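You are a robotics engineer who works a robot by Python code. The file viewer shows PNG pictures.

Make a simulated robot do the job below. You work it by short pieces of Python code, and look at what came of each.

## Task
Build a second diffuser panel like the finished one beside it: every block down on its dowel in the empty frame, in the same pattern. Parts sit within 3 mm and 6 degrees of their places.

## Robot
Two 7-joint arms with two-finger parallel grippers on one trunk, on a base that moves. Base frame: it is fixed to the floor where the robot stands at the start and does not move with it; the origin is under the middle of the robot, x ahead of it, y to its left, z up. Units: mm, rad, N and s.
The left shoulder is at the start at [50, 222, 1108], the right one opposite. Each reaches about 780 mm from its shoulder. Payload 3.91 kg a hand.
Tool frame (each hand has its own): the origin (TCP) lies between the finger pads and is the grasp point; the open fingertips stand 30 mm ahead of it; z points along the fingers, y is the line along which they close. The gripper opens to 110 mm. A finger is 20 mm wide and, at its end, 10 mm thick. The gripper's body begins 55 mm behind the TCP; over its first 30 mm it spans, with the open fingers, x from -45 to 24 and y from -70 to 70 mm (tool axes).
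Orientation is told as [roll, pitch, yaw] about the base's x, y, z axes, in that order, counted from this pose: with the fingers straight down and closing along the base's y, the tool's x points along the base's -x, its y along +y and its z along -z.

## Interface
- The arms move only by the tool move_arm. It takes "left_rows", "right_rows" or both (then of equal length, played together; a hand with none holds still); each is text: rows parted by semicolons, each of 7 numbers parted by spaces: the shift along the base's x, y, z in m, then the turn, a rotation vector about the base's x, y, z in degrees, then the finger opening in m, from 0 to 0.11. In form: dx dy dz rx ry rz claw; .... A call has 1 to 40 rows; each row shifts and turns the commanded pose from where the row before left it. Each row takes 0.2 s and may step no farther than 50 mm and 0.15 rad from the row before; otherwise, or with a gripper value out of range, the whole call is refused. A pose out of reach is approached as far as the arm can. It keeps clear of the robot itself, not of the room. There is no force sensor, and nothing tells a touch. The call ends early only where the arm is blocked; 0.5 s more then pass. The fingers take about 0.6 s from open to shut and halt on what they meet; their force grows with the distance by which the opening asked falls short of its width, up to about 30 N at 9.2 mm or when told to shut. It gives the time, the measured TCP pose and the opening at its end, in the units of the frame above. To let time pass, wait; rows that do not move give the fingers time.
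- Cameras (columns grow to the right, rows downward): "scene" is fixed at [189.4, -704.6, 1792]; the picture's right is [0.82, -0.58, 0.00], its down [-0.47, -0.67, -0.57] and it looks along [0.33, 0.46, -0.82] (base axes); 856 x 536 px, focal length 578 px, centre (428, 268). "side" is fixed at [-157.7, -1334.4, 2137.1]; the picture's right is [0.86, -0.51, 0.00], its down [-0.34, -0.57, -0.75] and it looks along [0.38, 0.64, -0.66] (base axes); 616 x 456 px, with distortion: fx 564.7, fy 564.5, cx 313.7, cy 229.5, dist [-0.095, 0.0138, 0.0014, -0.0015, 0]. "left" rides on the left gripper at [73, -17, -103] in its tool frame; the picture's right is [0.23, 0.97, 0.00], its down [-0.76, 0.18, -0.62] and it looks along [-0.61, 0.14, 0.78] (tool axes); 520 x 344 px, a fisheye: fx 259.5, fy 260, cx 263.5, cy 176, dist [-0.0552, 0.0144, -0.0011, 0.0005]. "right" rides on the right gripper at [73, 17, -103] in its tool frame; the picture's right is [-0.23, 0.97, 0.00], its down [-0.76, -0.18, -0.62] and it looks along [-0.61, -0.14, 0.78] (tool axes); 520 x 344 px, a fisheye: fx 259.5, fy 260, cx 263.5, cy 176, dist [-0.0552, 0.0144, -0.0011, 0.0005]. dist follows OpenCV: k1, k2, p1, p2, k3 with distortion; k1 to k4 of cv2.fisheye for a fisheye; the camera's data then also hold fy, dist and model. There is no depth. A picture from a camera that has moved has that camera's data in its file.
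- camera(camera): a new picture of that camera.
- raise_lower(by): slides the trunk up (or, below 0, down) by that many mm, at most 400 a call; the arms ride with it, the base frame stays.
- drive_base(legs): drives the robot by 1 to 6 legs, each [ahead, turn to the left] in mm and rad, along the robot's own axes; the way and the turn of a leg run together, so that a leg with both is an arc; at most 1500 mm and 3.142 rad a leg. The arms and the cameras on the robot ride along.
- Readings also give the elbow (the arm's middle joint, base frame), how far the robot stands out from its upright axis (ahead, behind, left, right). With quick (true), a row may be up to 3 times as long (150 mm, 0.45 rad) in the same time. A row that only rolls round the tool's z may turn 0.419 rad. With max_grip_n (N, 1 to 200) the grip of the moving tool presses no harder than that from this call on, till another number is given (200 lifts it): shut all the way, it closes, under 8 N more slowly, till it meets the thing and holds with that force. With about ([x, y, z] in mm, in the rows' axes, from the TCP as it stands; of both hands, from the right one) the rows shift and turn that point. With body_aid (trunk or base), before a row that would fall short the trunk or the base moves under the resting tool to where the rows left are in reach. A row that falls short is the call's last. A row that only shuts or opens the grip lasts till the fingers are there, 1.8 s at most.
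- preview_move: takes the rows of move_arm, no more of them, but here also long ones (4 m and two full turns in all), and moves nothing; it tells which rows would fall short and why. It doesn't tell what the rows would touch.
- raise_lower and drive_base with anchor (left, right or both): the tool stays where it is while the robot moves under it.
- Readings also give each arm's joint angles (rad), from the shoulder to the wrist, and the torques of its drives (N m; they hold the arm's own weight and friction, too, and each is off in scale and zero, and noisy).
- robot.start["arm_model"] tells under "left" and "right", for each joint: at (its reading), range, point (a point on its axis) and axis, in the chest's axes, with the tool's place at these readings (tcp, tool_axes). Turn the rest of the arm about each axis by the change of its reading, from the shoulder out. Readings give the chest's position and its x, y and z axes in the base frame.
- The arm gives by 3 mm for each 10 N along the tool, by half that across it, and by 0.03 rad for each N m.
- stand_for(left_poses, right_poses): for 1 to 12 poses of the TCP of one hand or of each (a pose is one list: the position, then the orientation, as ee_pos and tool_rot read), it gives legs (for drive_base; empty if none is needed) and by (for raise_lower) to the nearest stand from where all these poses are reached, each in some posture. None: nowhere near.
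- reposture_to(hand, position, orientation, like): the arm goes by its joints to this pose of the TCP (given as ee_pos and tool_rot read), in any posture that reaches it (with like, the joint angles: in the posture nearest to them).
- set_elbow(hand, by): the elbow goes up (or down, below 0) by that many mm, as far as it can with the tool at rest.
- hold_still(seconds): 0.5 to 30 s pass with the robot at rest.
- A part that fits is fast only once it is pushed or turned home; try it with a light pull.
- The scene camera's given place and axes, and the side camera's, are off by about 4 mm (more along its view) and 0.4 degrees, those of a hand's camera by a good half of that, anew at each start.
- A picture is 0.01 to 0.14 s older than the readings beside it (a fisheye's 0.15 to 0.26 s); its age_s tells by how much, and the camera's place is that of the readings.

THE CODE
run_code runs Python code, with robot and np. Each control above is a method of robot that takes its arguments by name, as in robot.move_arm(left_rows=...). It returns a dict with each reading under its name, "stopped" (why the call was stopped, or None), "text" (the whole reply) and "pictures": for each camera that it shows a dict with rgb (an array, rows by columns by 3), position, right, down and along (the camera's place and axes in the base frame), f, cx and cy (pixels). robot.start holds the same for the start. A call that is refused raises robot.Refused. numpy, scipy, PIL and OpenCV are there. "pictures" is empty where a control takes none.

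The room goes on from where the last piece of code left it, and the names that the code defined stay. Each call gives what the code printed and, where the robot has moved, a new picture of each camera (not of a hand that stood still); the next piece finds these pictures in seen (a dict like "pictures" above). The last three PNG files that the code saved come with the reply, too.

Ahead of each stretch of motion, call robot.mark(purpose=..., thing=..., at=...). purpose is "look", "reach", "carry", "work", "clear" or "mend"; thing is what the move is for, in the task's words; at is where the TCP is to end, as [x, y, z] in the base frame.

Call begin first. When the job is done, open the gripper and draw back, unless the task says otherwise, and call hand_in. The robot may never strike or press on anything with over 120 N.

Request:
begin()

```text
The code runs in /workdir/runs/start0.
clock: 0.0
left_ee_pos: [403.0, 24.7, 1126.3]
left_tool_rot: [0.001, -0.001, 0.002]
left_gripper_width: 109.8
left_joint angles: [2.199, 0.284, -1.7, 1.508, 2.166, -1.665, 1.213]
left_joint torques: [13.81, 1.44, 5.2, -3.08, -0.17, -0.02, 0.14]
left_elbow: [288.4, 286.8, 1279.0]
right_ee_pos: [261.7, -219.5, 1093.8]
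right_tool_rot: [0.0, 0.001, 0.0]
right_gripper_width: 110.1
right_joint angles: [-0.019, 2.316, 0.576, 2.3, -0.689, 1.401, -2.253]
right_joint torques: [4.46, 4.59, 2.43, -3.96, 0.0, 0.07, -0.01]
right_elbow: [69.0, -432.3, 1317.5]
trunk travel left (down, up): [-350.0, 132.0]
robot x, y, heading: [2.8, -0.5, 0.001]
stands out: [448.0, 293.0, 348.0, 504.0]
chest position: [0.4, -0.2, 1106.6]
chest axes: [[1.0, 0.0, 0.0], [0.0, 1.0, 0.0], [0.0, 0.0, 1.0]]
at 0 s; pictures: scene, right, left, side
```

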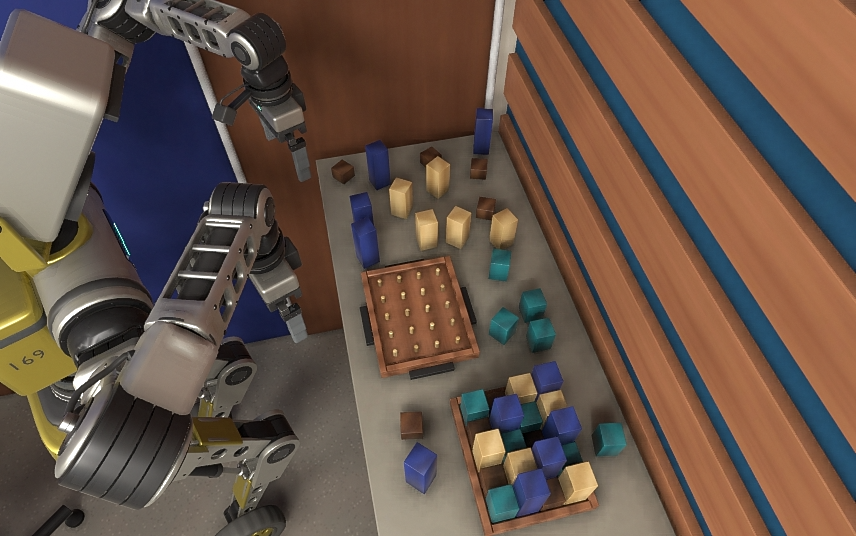

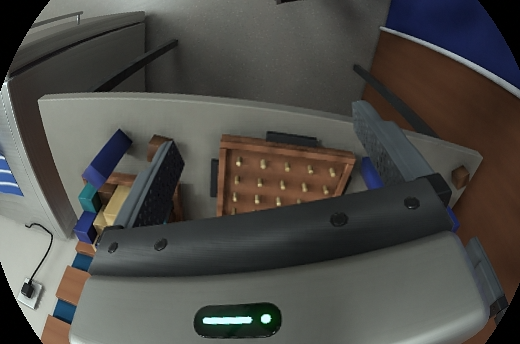

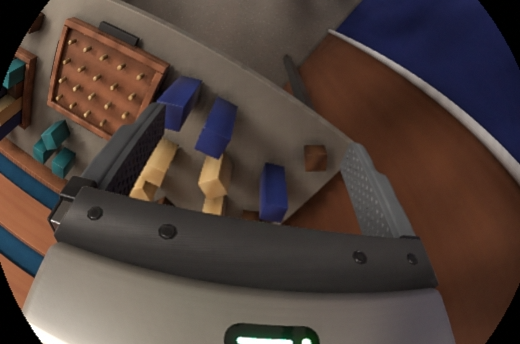

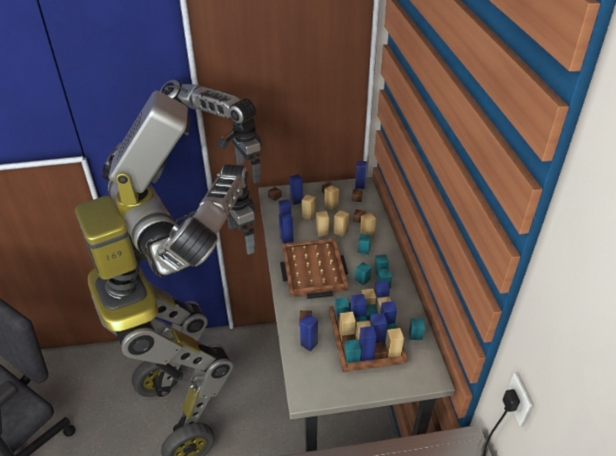

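```python
import cv2, json
from PIL import Image
S=robot.start
print(S.keys())
for k,p in S['pictures'].items():
    print(k,{a:(b if a!='rgb' else b.shape) for a,b in p.items()})
print(S['arm_model'])
def crop(img,box,sc,name):
    x0,y0,x1,y1=box
    c=cv2.resize(img[y0:y1,x0:x1],None,fx=sc,fy=sc,interpolation=cv2.INTER_CUBIC)
    Image.fromarray(c).save(name)
P0=S['pictures']
for k in P0: Image.fromarray(P0[k]['rgb']).save(f's0_{k}.png')
crop(P0['scene']['rgb'],(380,340,650,536),5,'a.png')
crop(P0['scene']['rgb'],(310,90,580,390),4,'b.png')
crop(P0['side']['rgb'],(250,150,450,390),5,'c.png')
```

```text
dict_keys(['stopped', 'text', 'clock', 'left_ee_pos', 'left_tool_rot', 'left_gripper_width', 'left_joint angles', 'left_joint torques', 'left_elbow', 'right_ee_pos', 'right_tool_rot', 'right_gripper_width', 'right_joint angles', 'right_joint torques', 'right_elbow', 'trunk travel left (down, up)', 'robot x, y, heading', 'stands out', 'chest position', 'chest axes', 'pictures', 'arm_model'])
scene {'position': array([ 189.4, -704.6, 1792. ]), 'right': array([ 0.8181, -0.5751,  0.    ]), 'down': array([-0.4741, -0.6744, -0.566 ]), 'along': array([ 0.3255,  0.463 , -0.8244]), 'f': 577.9, 'cx': 428.0, 'cy': 268.0, 'age_s': 0.064, 'rgb': (536, 856, 3)}
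right {'position': array([ 187.5, -203.1, 1197. ]), 'right': array([0.226 , 0.9742, 0.001 ]), 'down': array([ 0.761 , -0.1772,  0.6241]), 'along': array([ 0.6081, -0.1402, -0.7814]), 'f': 259.5, 'cx': 263.5, 'cy': 176.0, 'fy': 260.0, 'dist': array([-0.0552,  0.0144, -0.0011,  0.0005]), 'model': 'fisheye', 'age_s': 0.174, 'rgb': (344, 520, 3)}
left {'position': array([ 330. ,    8.6, 1226.5]), 'right': array([-2.283e-01,  9.737e-01, -6.000e-04]), 'down': array([0.7607, 0.1787, 0.6241]), 'along': array([ 0.6077,  0.142 , -0.7814]), 'f': 259.5, 'cx': 263.5, 'cy': 176.0, 'fy': 260.0, 'dist': array([-0.0552,  0.0144, -0.0011,  0.0005]), 'model': 'fisheye', 'age_s': 0.225, 'rgb': (344, 520, 3)}
side {'position': array([ -157.7, -1334.4,  2137.1]), 'right': array([ 0.8611, -0.5084,  0.    ]), 'down': array([-0.337 , -0.5707, -0.7488]), 'along': array([ 0.3807,  0.6448, -0.6628]), 'f': 564.7, 'cx': 313.7, 'cy': 229.5, 'fy': 564.5, 'dist': array([-0.095 ,  0.0138,  0.0014, -0.0015,  0.    ]), 'model': 'radial', 'age_s': 0.091, 'rgb': (456, 616, 3)}
{'left': {'at': [2.19894, 0.28536, -1.70047, 1.50831, 2.16665, -1.66452, 1.21353], 'range': [[-1.15192, 2.96706], [-0.40143, 2.56563], [-2.56563, 2.56563], [0.03491, 2.51327], [-2.86234, 2.86234], [-2.00713, 2.00713], [-3.00197, 3.00197]], 'point': [[50.0, 157.8, 0.0], [50.0, 222.2, 0.0], [119.3, 247.4, 50.3], [287.1, 287.0, 169.0], [334.4, 207.9, 188.9], [402.9, 25.3, 207.4], [403.0, 25.3, 152.4]], 'axis': [[0.0, -1.0, 0.0], [-0.5877, 0.0, 0.8091], [-0.7764, -0.2815, -0.5639], [0.5533, 0.124, -0.8237], [-0.3497, 0.9321, -0.0946], [-0.9363, -0.3513, -0.0005], [-0.0008, 0.0008, 1.0]], 'slides': [False, False, False, False, False, False, False], 'tcp': [403.1, 25.2, 17.4], 'tool_axes': [[-1.0, -0.0017, -0.0008], [-0.0017, 1.0, -0.0008],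 [0.0008, -0.0008, -1.0]]}, 'right': {'at': [-0.0199, 2.31675, 0.57509, 2.30069, -0.68888, 1.4022, -2.25392], 'range': [[-1.15192, 2.96706], [-0.40143, 2.56563], [-2.56563, 2.56563], [0.03491, 2.51327], [-2.86234, 2.86234], [-2.00713, 2.00713], [-3.00197, 3.00197]], 'point': [[50.0, -157.8, 0.0], [50.0, -222.2, 0.0], [51.2, -287.8, 60.6], [71.0, -433.4, 209.6], [139.8, -369.0, 209.4], [261.6, -219.2, 176.6], [261.6, -219.1, 121.6]], 'axis': [[0.0, -1.0, 0.0], [-0.9998, 0.0, 0.02], [0.0135, -0.7344, 0.6785], [-0.5316, 0.5695, 0.627], [0.6221, 0.7649, -0.1672], [-0.7757, 0.631, 0.0003], [0.0001, 0.0006, -1.0]], 'slides': [False, False, False, False, False, False, False], 'tcp': [261.7, -219.1, -13.4], 'tool_axes': [[-1.0, -0.0002, -0.0001], [-0.0002, 1.0, 0.0006], [0.0001, 0.0006, -1.0]]}}
at 0 s; pictures: a.png, b.png, c.png
```

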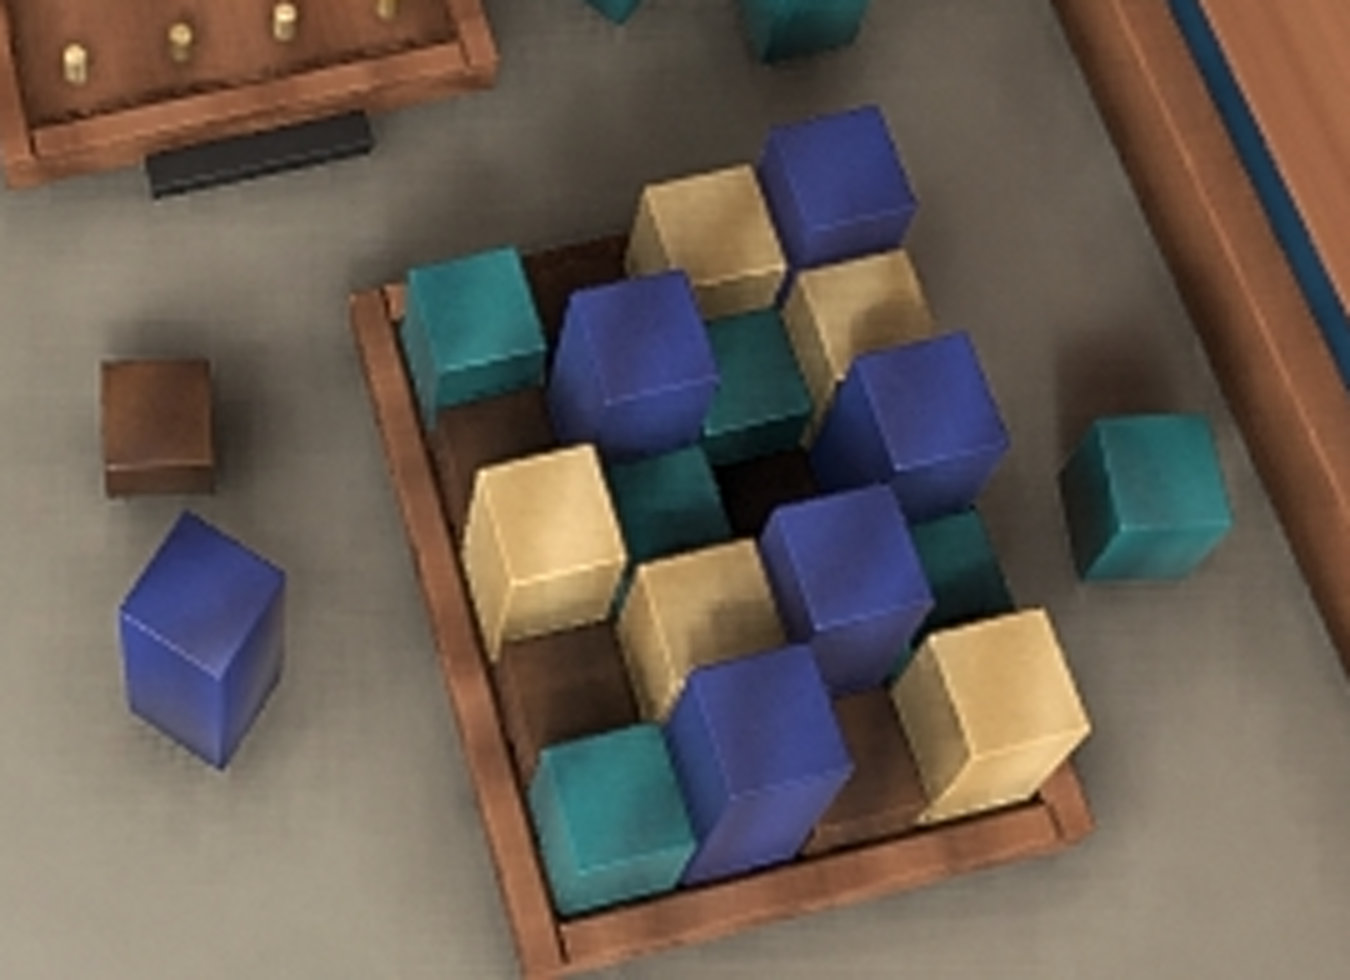

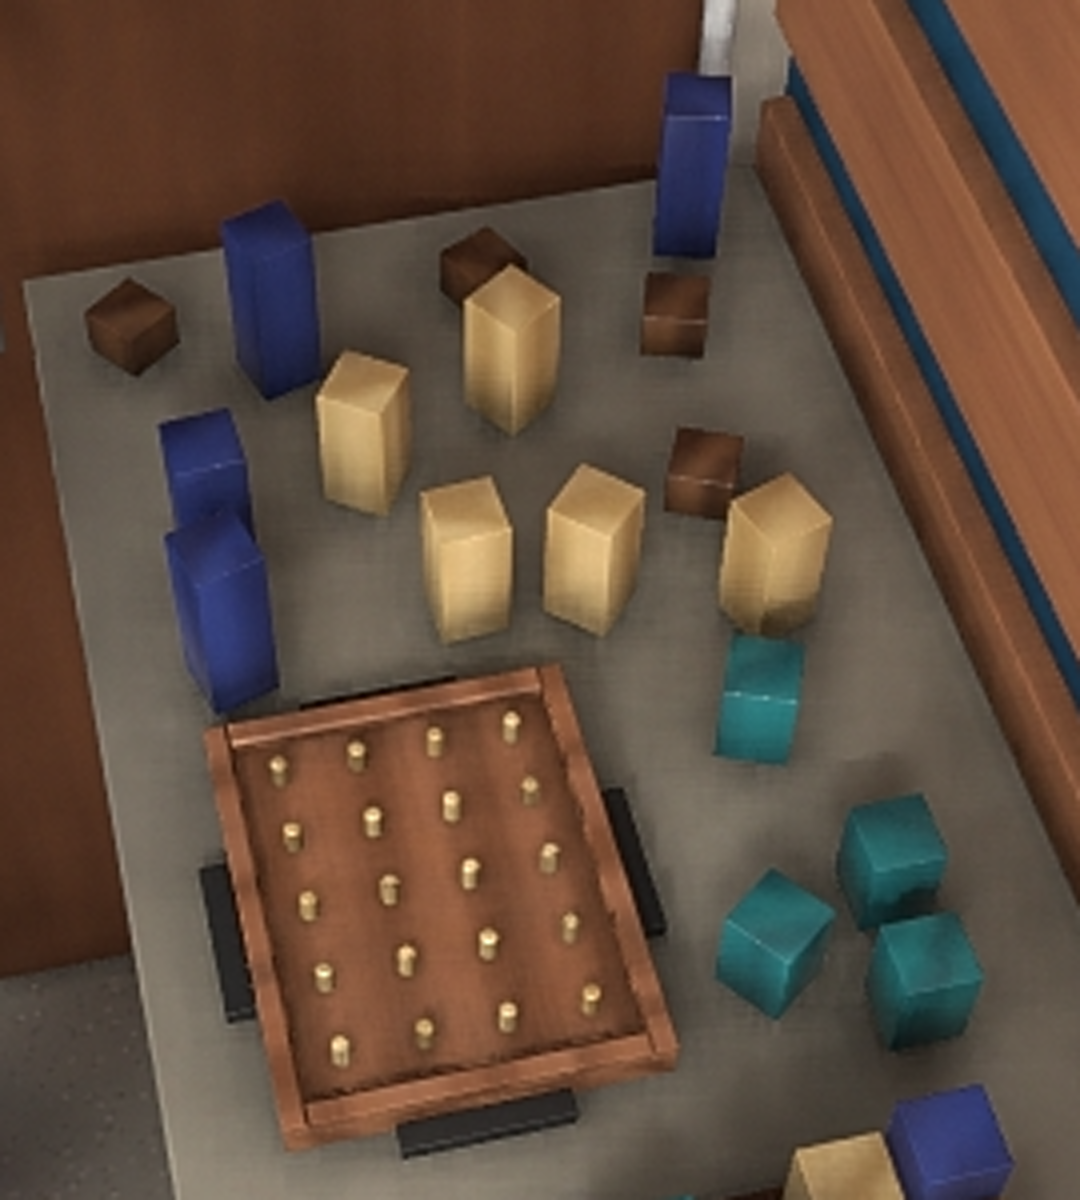

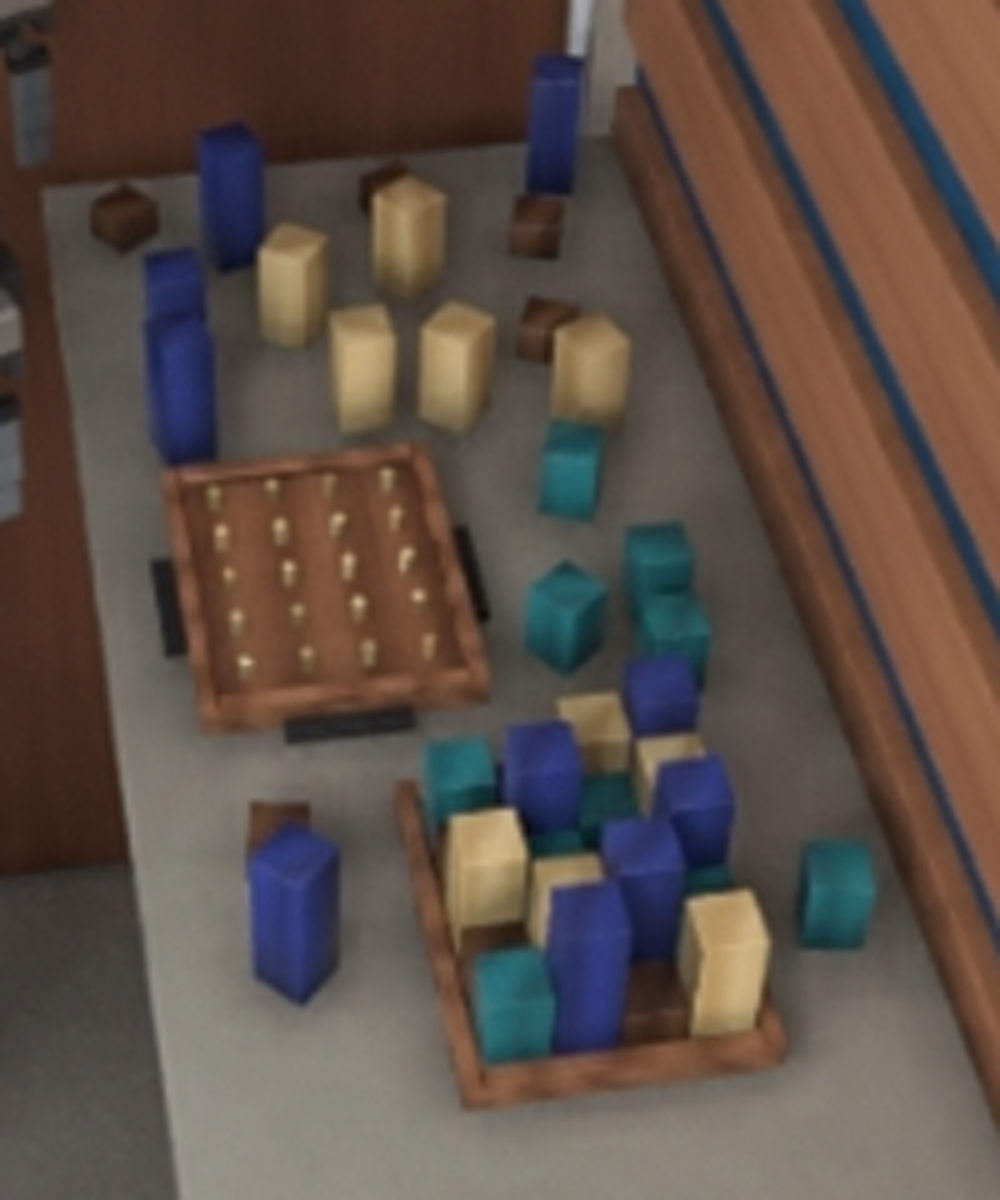

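```python
crop(P0['right']['rgb'],(190,110,390,230),7,'a.png')
crop(P0['left']['rgb'],(0,0,350,240),4,'b.png')
crop(P0['scene']['rgb'],(350,245,490,385),9,'c.png')
def proj(c,X):
    X=np.atleast_2d(np.asarray(X,float))-c['position']
    x=X@c['right'];y=X@c['down'];z=X@c['along']
    m=c.get('model')
    fy=c.get('fy',c['f'])
    if m=='fisheye':
        r=np.hypot(x,y);th=np.arctan2(r,z);k=c['dist']
        td=th*(1+k[0]*th**2+k[1]*th**4+k[2]*th**6+k[3]*th**8)
        s=td/np.maximum(r,1e-9);a=x*s;b=y*s
    else:
        a=x/z;b=y/z
        if m=='radial':
            k1,k2,p1,p2,k3=c['dist'];r2=a*a+b*b
            f=1+k1*r2+k2*r2**2+k3*r2**3
            a,b=a*f+2*p1*a*b+p2*(r2+2*a*a),b*f+p1*(r2+2*b*b)+2*p2*a*b
    return np.stack([c['f']*a+c['cx'],fy*b+c['cy']],1)
def ray(c,uv):
    uv=np.atleast_2d(np.asarray(uv,float));fy=c.get('fy',c['f'])
    K=np.array([[c['f'],0,c['cx']],[0,fy,c['cy']],[0,0,1.]])
    m=c.get('model')
    if m=='fisheye':
        a=(uv[:,0]-c['cx'])/c['f'];b=(uv[:,1]-c['cy'])/fy;td=np.hypot(a,b);th=td.copy();k=c['dist']
        for i in range(20): th=td/(1+k[0]*th**2+k[1]*th**4+k[2]*th**6+k[3]*th**8)
        s=np.sin(th)/np.maximum(td,1e-9);d=np.stack([a*s,b*s,np.cos(th)],1)
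    else:
        n=cv2.undistortPoints(uv.reshape(-1,1,2),K,np.array(c['dist']) if m=='radial' else None).reshape(-1,2)
        d=np.c_[n,np.ones(len(n))]
    d=d@np.stack([c['right'],c['down'],c['along']])
    return d/np.linalg.norm(d,axis=1)[:,None]
def onz(c,uv,z):
    d=ray(c,uv);t=(z-c['position'][2])/d[:,2]
    return c['position']+d*t[:,None]
def tri(obs):
    A=np.zeros((3,3));b=np.zeros(3)
    for c,uv in obs:
        d=ray(c,uv)[0];M=np.eye(3)-np.outer(d,d);A+=M;b+=M@c['position']
    X=np.linalg.solve(A,b)
    return X,[np.round(proj(c,X)[0]-uv,1) for c,uv in obs]
def un(p,box,sc): return (np.array(p,float)+.5)/sc-.5+np.array(box[:2])
sc_=P0['scene'];sd_=P0['side']
B1=(310,90);B2=(250,150)
for n,a,b in [('tablecorner',(24,282),(43,188)),('f1',(206,732),(161,470)),('f2',(558,664),(420,442)),('f3',(678,1045),(491,678)),('d00',(278,764),(214,491)),('d03',(511,720),(387,474)),('d40',(340,1044),(245,662)),('d43',(591,992),(429,640))]:
    print(n,tri([(sc_,un(a,B1,4)),(sd_,un(b,B2,5))]))
```

```text
tablecorner (array([507.07688007, 181.12562337, 887.4298745 ]), [array([-2.1, -0.4]), array([1.2, 0.4])])
f1 (array([ 431.64059134, -139.33253323,  900.22778173]), [array([-1.3,  0. ]), array([0.8, 0.1])])
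f2 (array([ 585.32846346, -206.81482483,  907.23813582]), [array([-1.1,  0.4]), array([ 0.7, -0.1])])
f3 (array([ 518.07409426, -390.64205743,  890.37909017]), [array([ 0.1, -0. ]), array([-0.1,  0. ])])
d00 (array([ 449.34868855, -175.99543549,  903.18195157]), [array([-0.8,  0.1]), array([0.5, 0. ])])
d03 (array([ 551.3723567 , -218.68261212,  904.08108743]), [array([-0.4,  0.1]), array([ 0.2, -0. ])])
d40 (array([ 397.30073148, -307.27981966,  893.51390743]), [array([-0.6,  0.1]), array([0.4, 0. ])])
d43 (array([ 499.36813295, -351.41263397,  898.12527828]), [array([-0.2,  0.1]), array([ 0.2, -0. ])])
at 0 s; pictures: a.png, b.png, c.png
```

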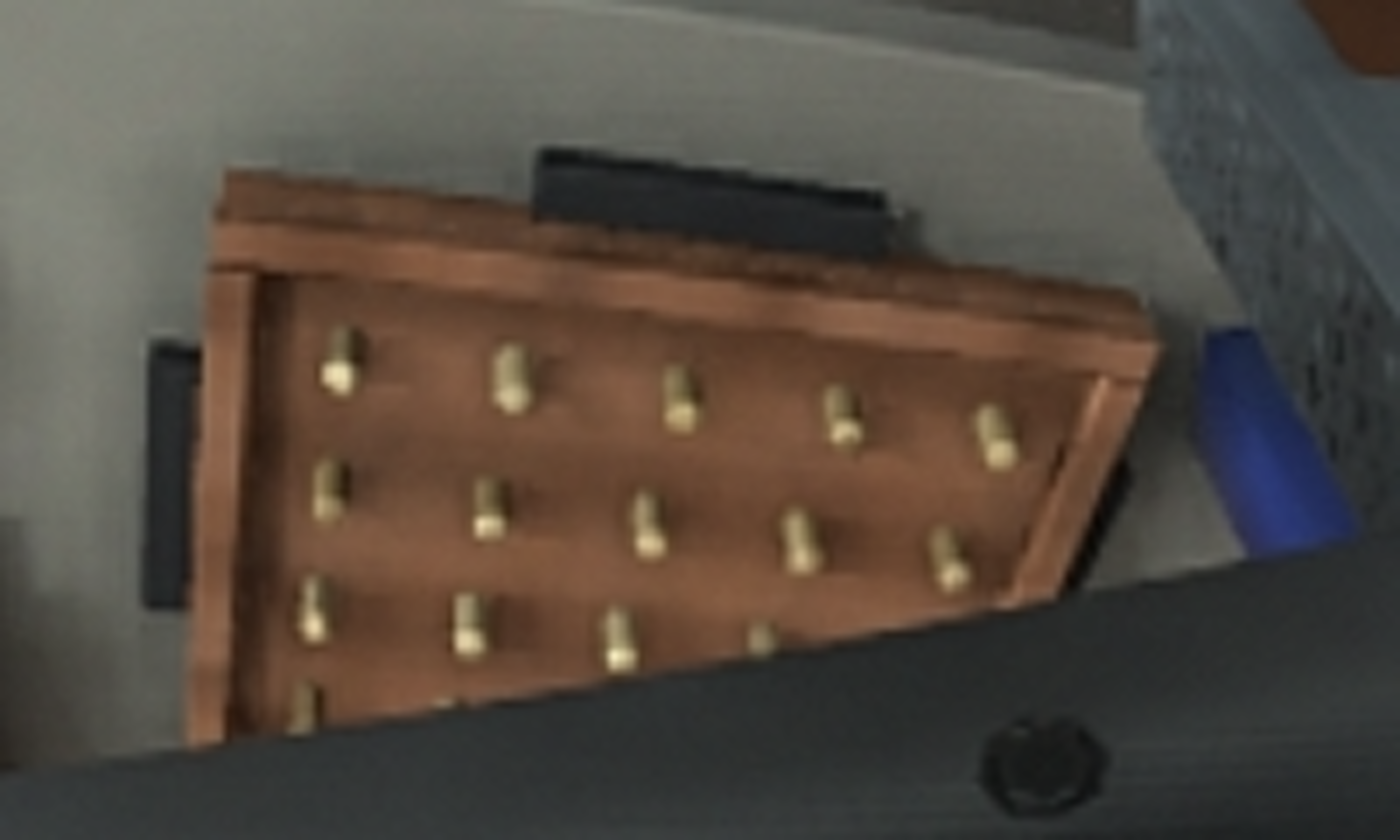

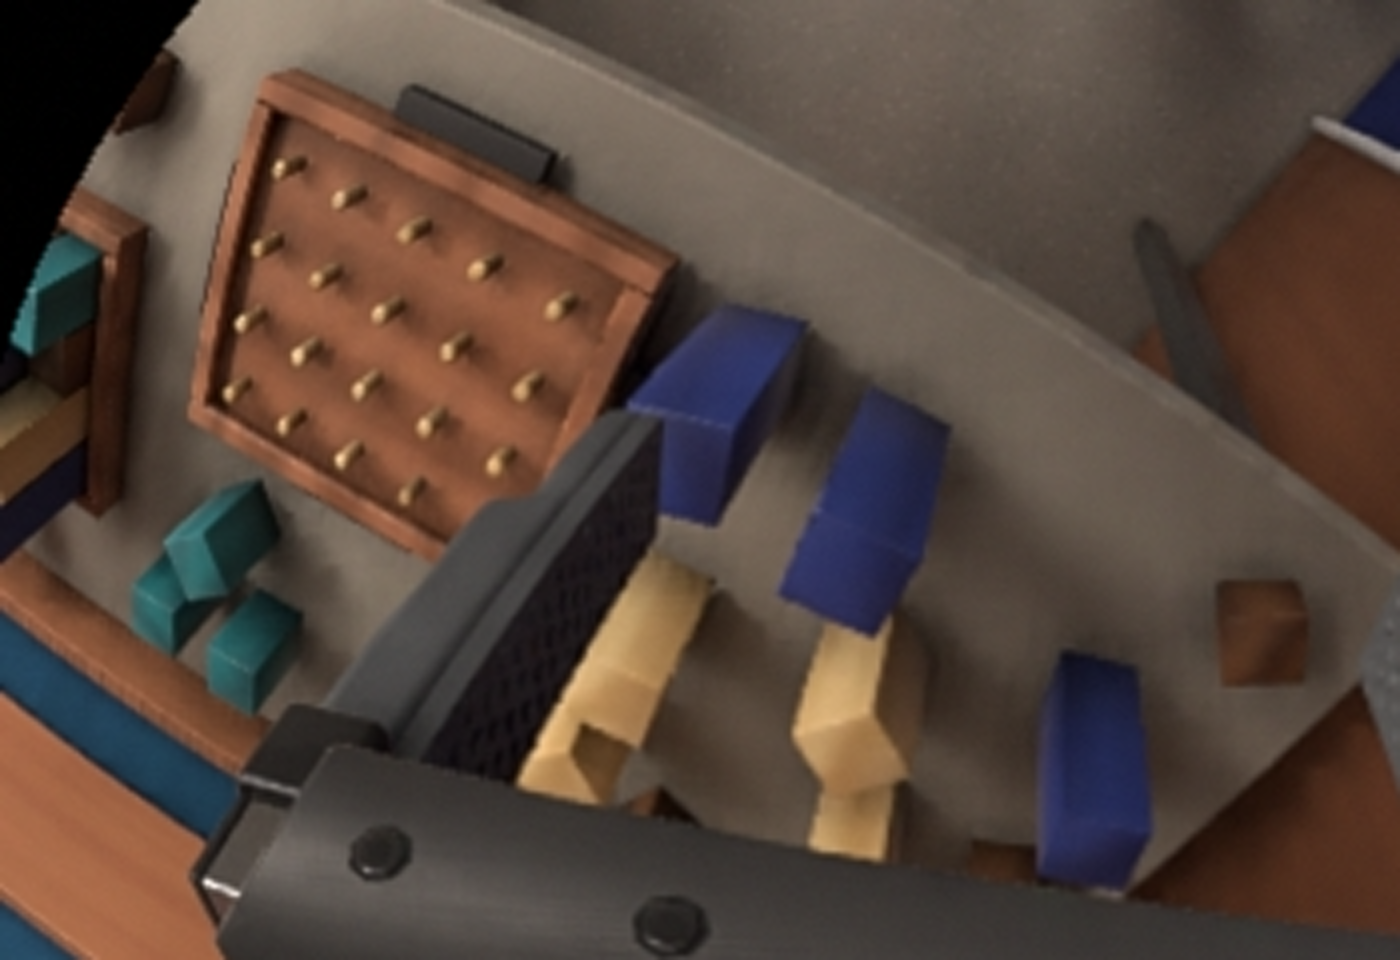

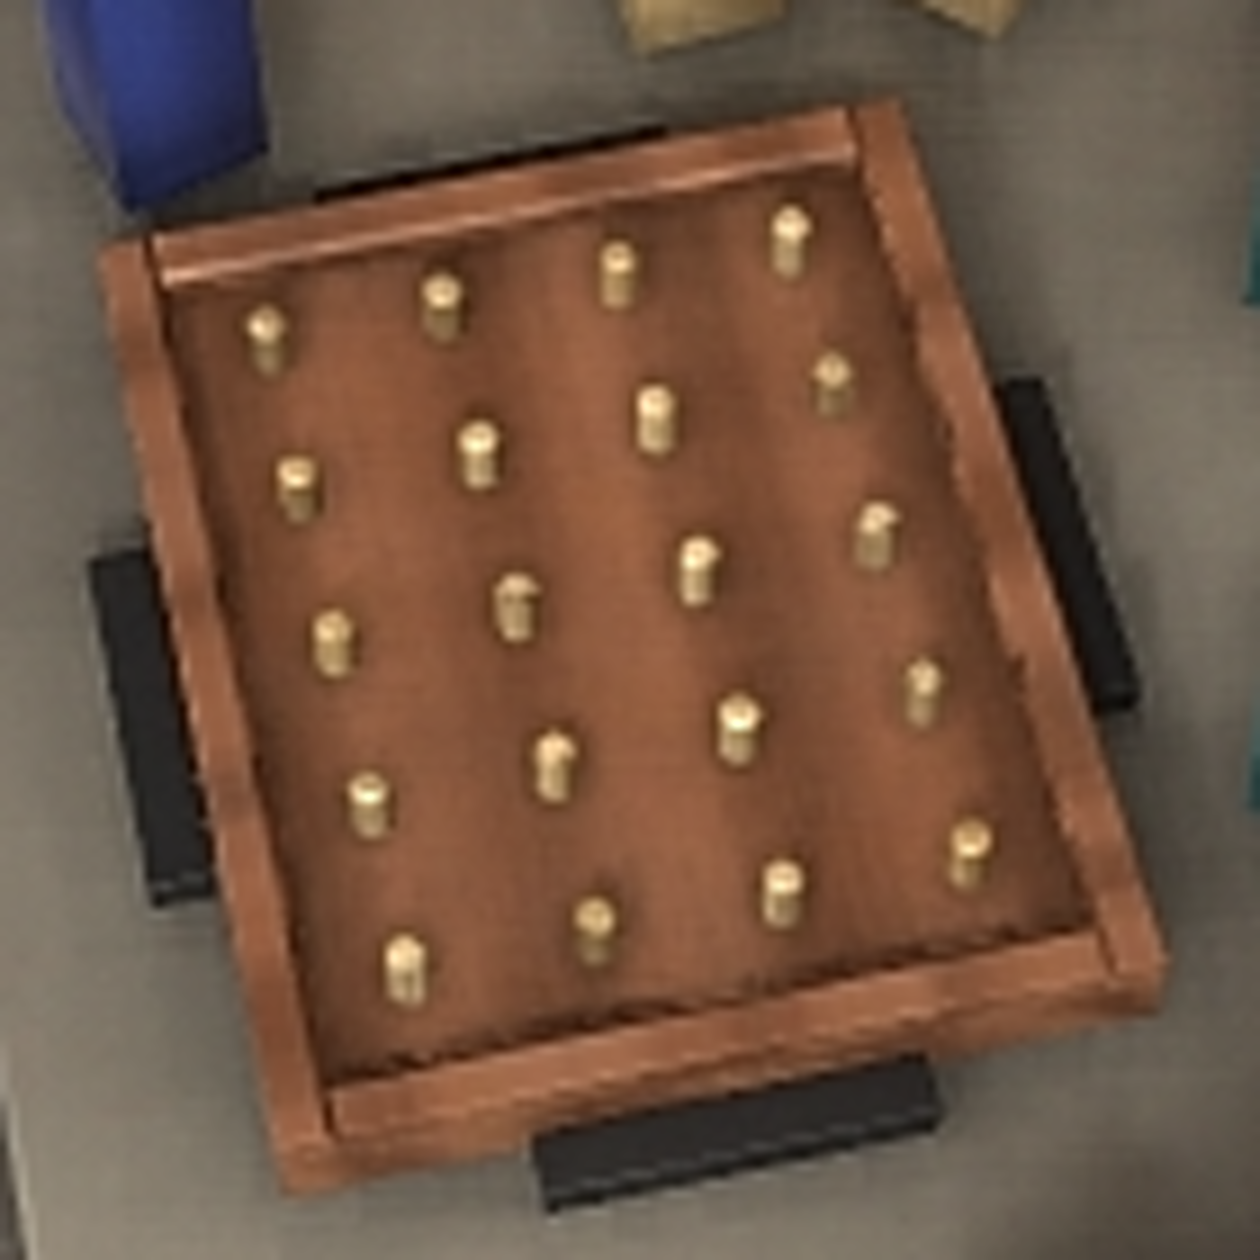

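```python
from scipy.spatial.transform import Rotation as Rot
from scipy.optimize import least_squares
def shot(cam,n=6):
    ps=[robot.camera(camera=cam)['pictures'][cam] for i in range(n)]
    p=dict(ps[-1]);p['rgbf']=np.mean([q['rgb'].astype(np.float32) for q in ps],0);p['rgb']=np.clip(p['rgbf']+.5,0,255).astype(np.uint8)
    return p
A0={k:shot(k,8) for k in ['scene','side','left','right']}
for k in A0: print(k,A0[k]['position'],A0[k]['along'],np.std(A0[k]['rgbf']-P0[k]['rgb']))
r=robot.camera(camera='scene');print(r['text'])
crop(A0['scene']['rgb'],(320,100,450,280),8,'a.png')
crop(A0['scene']['rgb'],(410,100,540,260),8,'b.png')
crop(A0['scene']['rgb'],(470,235,580,365),9,'c.png')
```

```text
scene [ 189.4 -704.6 1792. ] [ 0.3255  0.463  -0.8244] 0.86771685
side [ -157.7 -1334.4  2137.1] [ 0.3807  0.6448 -0.6628] 0.8126193
left [ 330.     8.6 1226.5] [ 0.6077  0.142  -0.7814] 3.1916163
right [ 187.5 -203.1 1197. ] [ 0.6081 -0.1402 -0.7814] 1.5144941
taken
at 0 s; pictures: a.png, b.png, c.png
```

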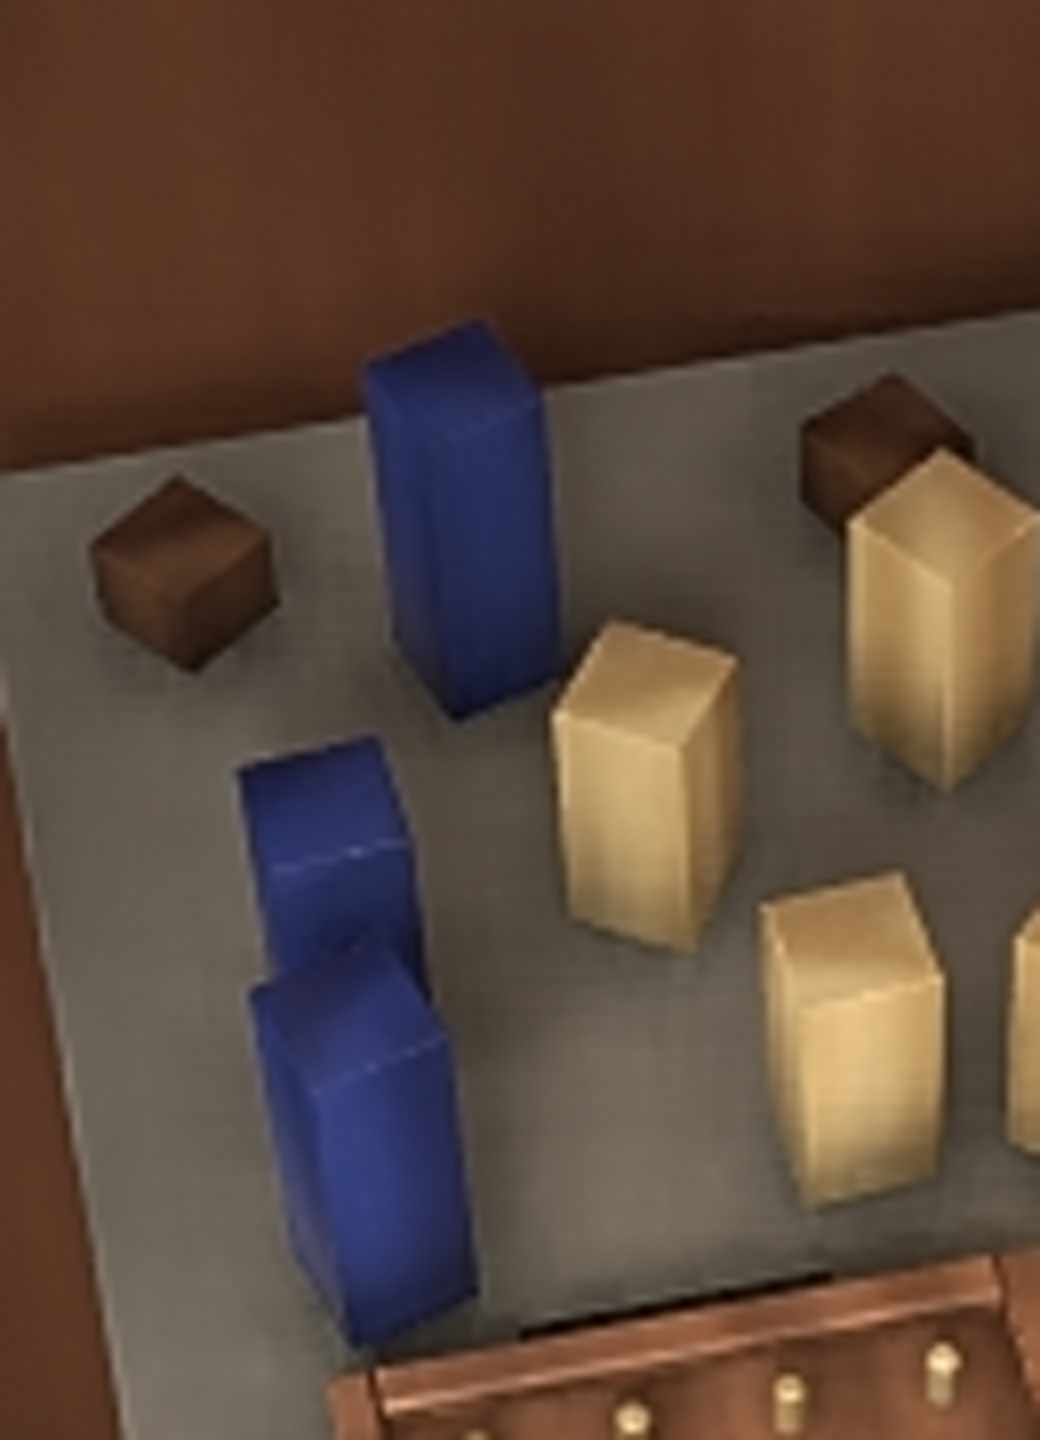

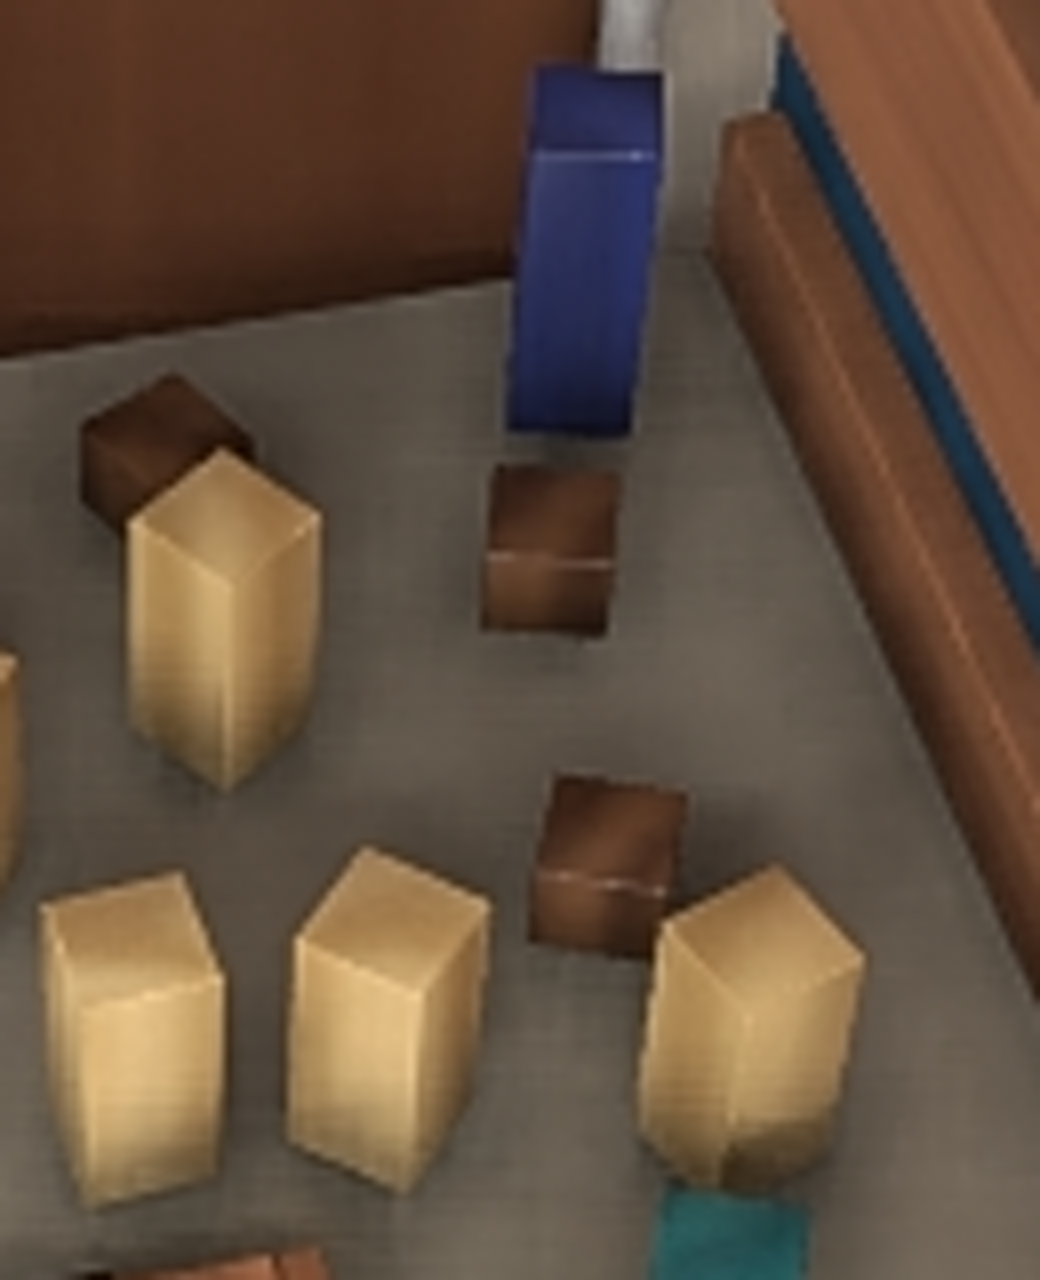

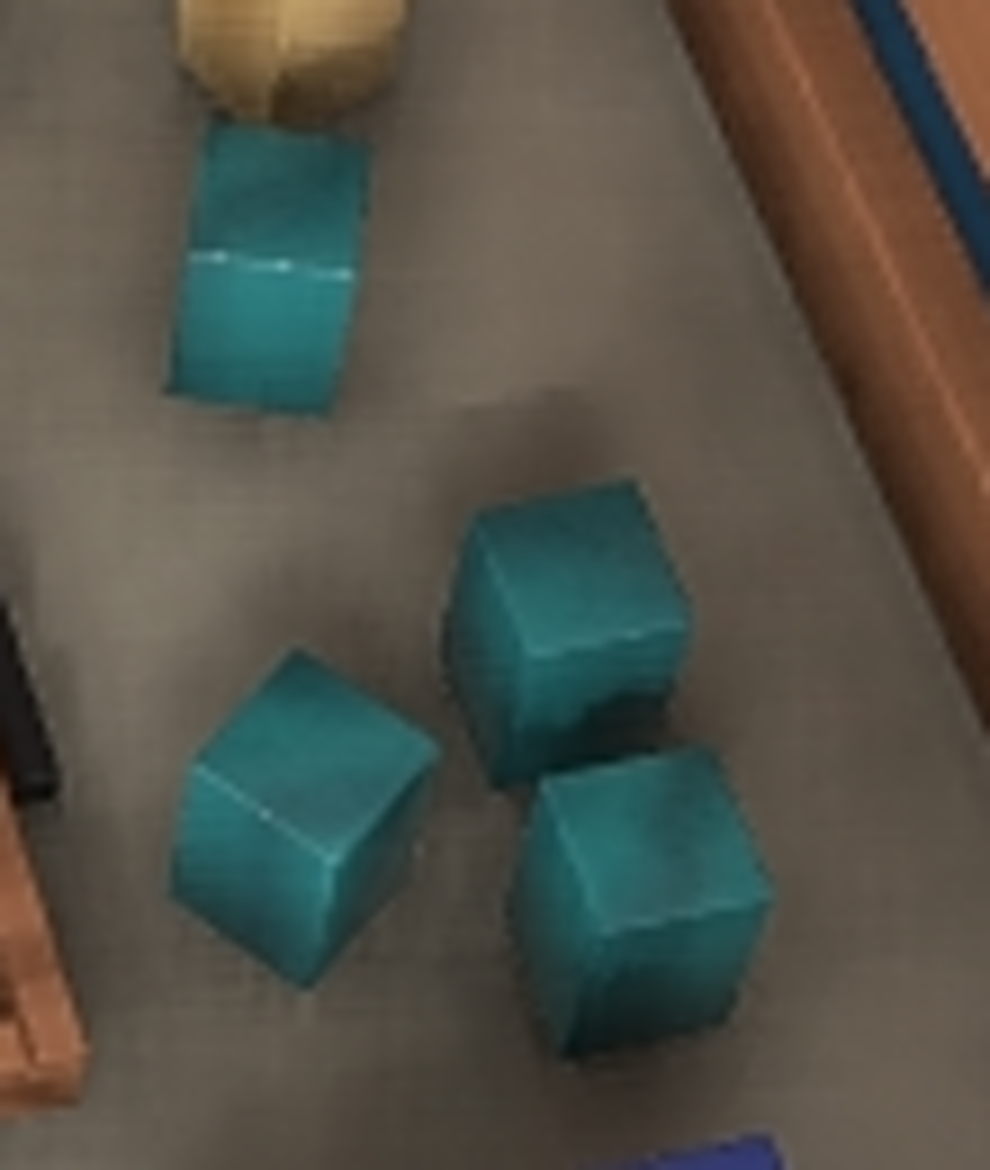

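```python
def U(pts,box,sc): return un(np.array(pts,float),box,sc)
dow={}
sp=[[(265,325),(441,292),(618,260),(790,226)],[(296,474),(478,441),(655,405),(832,372)],[(333,630),(517,592),(698,555),(877,520)],[(368,792),(556,752),(739,714),(925,678)],[(405,955),(595,917),(783,878),(971,838)]]
dow['scene']={(r,c):un(sp[r][c],(350,245),9) for r in range(5) for c in range(4)}
rp=[[(339,376),(513,395),(683,413),(846,430),(1000,452)],[(328,505),(489,523),(651,541),(803,557),(953,573)],[(314,627),(469,642),(621,656)]]
dow['right']={(4-i,c):un(p,(190,110),7) for c in range(3) for i,p in enumerate(rp[c])}
lp=[[(283,169),(343,199),(409,233),(479,269),(555,309)],[(261,247),(320,279),(382,313),(451,351),(523,390)],[(244,323),(301,355),(362,389),(427,426),(496,465)],[(231,394),(286,426),(344,460),(408,494)]]
dow['left']={(4-i,c):un(p,(0,0),4) for c in range(4) for i,p in enumerate(lp[c])}
dow['side']={(0,0):un((214,491),B2,5),(0,3):un((387,474),B2,5),(4,0):un((245,662),B2,5),(4,3):un((429,640),B2,5),(2,1):un((289,567),B2,5),(3,2):un((359,602),B2,5),(1,2):un((338,519),B2,5)}
def adj(c,d):
    c2=dict(c);M=np.stack([c['right'],c['down'],c['along']],1)
    u,_,vt=np.linalg.svd(M);M=u@vt
    M2=M@Rot.from_rotvec(d[3:]).as_matrix()
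    c2['position']=c['position']+M@d[:3];c2['right'],c2['down'],c2['along']=M2.T
    return c2
def R2(a): return np.array([[np.cos(a),-np.sin(a)],[np.sin(a),np.cos(a)]])
def cell(g,r,c): return g[:2]+R2(g[2])@np.array([(c-1.5)*g[3],(2-r)*g[3]])
names=['scene','side','left','right']
sig={'scene':[3,3,5,.005,.005,.005],'side':[3,3,5,.005,.005,.005],'left':[1.5,1.5,2.5,.003,.003,.003],'right':[1.5,1.5,2.5,.003,.003,.003]}
def res(x):
    g=x[:5];o=[]
    for i,n in enumerate(names):
        d=x[5+6*i:11+6*i];c=adj(A0[n],d)
        for (r,cc),uv in dow[n].items(): o+=list((proj(c,np.r_[cell(g,r,cc),g[4]])[0]-uv)/.4)
        o+=list(d/sig[n])
    return np.array(o)
s=least_squares(res,np.r_[470,-260,-.38,37,890,np.zeros(24)],x_scale='jac')
np.set_printoptions(precision=3,suppress=True,linewidth=160)
print(s.x[:5],np.degrees(s.x[2]),s.x[5:].reshape(4,6),np.std(s.fun)*.4,np.sqrt(np.diag(np.linalg.inv(s.jac.T@s.jac)))[:5])
G=s.x[:5].copy();D={n:s.x[5+6*i:11+6*i].copy() for i,n in enumerate(names)}
a_=((320,100),8);b_=((410,100),8);c_=((470,235),9);d_=((380,340),5)
pk={'K1':(a_,[(178,476),(272,535),(183,600),(89,548)],{2:(192,674)}),
'B1':(a_,[(363,367),(478,318),(544,392),(432,440)],{3:(457,722),2:(560,677)}),
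'B2':(a_,[(236,772),(378,735),(412,841),(268,872)],{}),
'B3':(a_,[(249,990),(378,938),(446,1036),(316,1095)],{3:(355,1352),2:(478,1294)}),
'Y1':(a_,[(615,620),(738,657),(683,747),(553,710)],{3:(572,918),2:(692,953)}),
'Y3':(a_,[(761,906),(902,873),(943,975),(799,1010)],{3:(810,1210),2:(936,1172)}),
'K2':(b_,[(172,371),(255,442),(163,497),(80,428)],{}),
'Y2':(b_,[(222,448),(322,514),(229,585),(129,518)],{2:(227,795)}),
'B4':(b_,[(537,65),(664,70),(660,157),(530,152)],{3:(507,432),2:(632,436)}),
'K3':(b_,[(497,464),(622,468),(614,561),(486,555)],{3:(481,630),2:(606,636)}),
'K4':(b_,[(555,773),(688,790),(671,889),(535,874)],{3:(528,941)}),
'Y4':(b_,[(366,847),(491,903),(420,994),(294,937)],{2:(405,1197),3:(288,1138)}),
'Y5':(b_,[(779,864),(865,957),(745,1016),(662,923)],{}),
'T1':(c_,[(209,122),(372,141),(354,275),(189,256)],{3:(166,392),2:(329,416)}),
'T2':(c_,[(475,513),(636,479),(692,622),(528,657)],{3:(497,788)}),
'T3':(c_,[(297,647),(441,746),(334,864),(191,765)],{2:(305,992),3:(168,887)}),
'T4':(c_,[(540,778),(707,743),(774,897),(602,934)],{3:(566,1060),2:(728,1023)}),
'K5':(d_,[(102,361),(208,360),(213,464),(105,466)],{3:(108,497),2:(213,493)}),
'B5':(d_,[(186,511),(286,572),(219,678),(120,608)],{2:(222,771),3:(127,708)}),
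'T5':(d_,[(1097,417),(1205,415),(1231,525),(1121,528)],{3:(1083,580),2:(1186,578)})}
cs=adj(A0['scene'],D['scene'])
for n,uv in [('tablecorner',[('scene',un((24,282),B1,4)),('left',un((1440,610),(0,0),4))]),('B3bot',[('scene',un((355,1352),*a_)),('left',un((722,305),(0,0),4))]),('B1bot',[('scene',un((457,722),*a_)),('left',un((1063,650),(0,0),4))]),('framebot',[('scene',un((285,1195),(350,245),9)),('right',un((228,170),(190,110),7))]),('frametop',[('scene',un((272,1148),(350,245),9)),('right',un((212,222),(190,110),7))]),('frametop2',[('scene',un((100,250),(350,245),9)),('right',un((1162,343),(190,110),7))])]:
    print(n,tri([(adj(A0[k],D[k]),p) for k,p in uv]))
```

```text
[ 484.778 -243.704   -0.377   37.968  876.329] -21.599111714283634 [[-0.274 -0.94  -0.484  0.006 -0.003 -0.005]
 [ 0.048  0.062  0.357 -0.001 -0.    -0.001]
 [ 0.464 -0.356  0.263  0.001  0.001  0.   ]
 [-0.511  0.402  0.32  -0.    -0.001  0.004]] 0.16108551625962564 [1.972 1.378 0.003 0.183 2.598]
tablecorner (array([530.726, 240.896, 838.14 ]), [array([ 0.5, -1. ]), array([-0.2, -1.4])])
B3bot (array([459.891, -92.571, 847.39 ]), [array([ 0.3, -0.3]), array([ 0.1, -0.5])])
B1bot (array([592.93 ,  74.277, 845.019]), [array([ 0.1, -0.2]), array([-0. , -0.3])])
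framebot (array([ 363.327, -310.101,  847.912]), [array([ 0.1, -0.1]), array([-0.1, -0.1])])
frametop (array([ 362.304, -310.2  ,  871.602]), [array([ 0.1, -0.2]), array([-0.2, -0.2])])
frametop2 (array([ 443.635, -109.647,  867.558]), [array([ 0. , -0.1]), array([-0.1, -0.1])])
at 0 s; pictures: none, as the robot has not moved
```

```python
ZT=847.
SQ=np.array([[1,1],[1,-1],[-1,-1],[-1,1]])*.5  # clockwise from above
def corners(b,w,z): return np.c_[b[:2]+(SQ*w)@R2(b[2]).T,np.full(4,z)]
H0={'K':25,'T':50,'Y':75,'B':100}
bn=list(pk);x0=[]
for n in bn:
    (box,sc),top,bot=pk[n];X=onz(cs,U(top,box,sc),ZT+H0[n[0]]);c=X.mean(0);v=X[0]-c
    x0+=[c[0],c[1],np.arctan2(v[1],v[0])-np.pi/4]
def res(x):
    w=x[0];H=dict(zip('KTYB',x[1:5]));o=[]
    for i,n in enumerate(bn):
        b=x[5+3*i:8+3*i];(box,sc),top,bot=pk[n]
        o+=list((proj(cs,corners(b,w,ZT+H[n[0]]))-U(top,box,sc)).ravel())
        pb=proj(cs,corners(b,w,ZT))
        for k,p in bot.items(): o+=list(pb[k]-un(p,box,sc))
    return np.array(o)
s=least_squares(res,np.r_[35,25,50,75,100,x0])
print(s.x[:5],np.std(s.fun))
BL={n:s.x[5+3*i:8+3*i].copy() for i,n in enumerate(bn)}
for n in bn: print(n,BL[n][:2],np.degrees(BL[n][2])%90)
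# finished panel
fp={(0,0):('T',[(407,268),(516,246),(547,346),(438,370)]),(0,2):('Y',[(645,187),(752,164),(786,264),(680,287)]),(0,3):('B',[(772,129),(877,105),(917,203),(808,226)]),
(1,1):('B',[(573,291),(685,268),(720,381),(606,403)]),(2,3):('B',[(857,356),(967,332),(1010,445),(897,470)]),(2,0):('Y',[(477,468),(591,443),(627,558),(510,584)]),(3,2):('B',[(775,508),(889,483),(934,603),(817,628)]),(4,1):('B',[(690,670),(807,644),(851,768),(731,796)]),(4,3):('Y',[(932,631),(1043,607),(1090,728),(973,752)]),(4,0):('T',[(537,749),(654,724),(696,842),(572,870)])}
def res(x):
    o=[];H=dict(zip('TYB',x[4:7]))
    for (r,c),(t,top) in fp.items():
        p=cell(np.r_[x[:3],G[3]],r,c)
        o+=list((proj(cs,corners(np.r_[p,x[2]+np.pi/2],x[3],H[t]))-U(top,*d_)).ravel())
    return np.array(o)
s=least_squares(res,[500,-530,-.38,35,905,930,955]);print(s.x,np.degrees(s.x[2]),np.std(s.fun))
GF=s.x.copy()
im=cv2.resize(np.clip((A0['scene']['rgbf'][340:536,440:620]/255)**.5*255,0,255).astype(np.uint8),None,fx=7,fy=7,interpolation=cv2.INTER_CUBIC)
Image.fromarray(im).save('a.png')
```

```text
[ 34.895  28.867  52.889  80.142 104.225] 0.2363830329243263
K1 [552.622 149.667] 16.07190521336288
B1 [609.553  88.85 ] 87.8333960314863
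B2 [506.673 -17.649] 72.55699612392719
B3 [477.808 -76.512] 85.56638520215668
Y1 [604.156  -9.668] 32.597644591098174
Y3 [ 598.632 -108.652] 72.609958136828
K2 [735.672  71.954] 6.0303187810483685
Y2 [700.32   -4.884] 12.068531870462875
B4 [858.593  43.492] 50.92644615373322
K3 [806.003 -14.041] 49.62640440533863
K4 [ 747.338 -114.658] 44.53062436740381
Y4 [ 654.592 -139.844] 23.610668958911777
Y5 [ 724.68  -196.029] 86.81790350623164
T1 [ 673.04  -251.712] 45.41575019020332
T2 [ 665.308 -358.41 ] 68.61968333990228
T3 [ 593.405 -361.331] 14.302372155868484
T4 [ 636.215 -413.924] 69.31760653365902
K5 [ 356.072 -416.16 ] 57.301288397635695
B5 [ 323.412 -491.505] 22.204823505505825
T5 [ 600.744 -619.647] 57.34280502590808
[ 475.467 -550.522   -0.383   34.836  917.892  944.335  968.755] -21.95720287765251 0.3632736269342232
at 0 s; pictures: a.png
```

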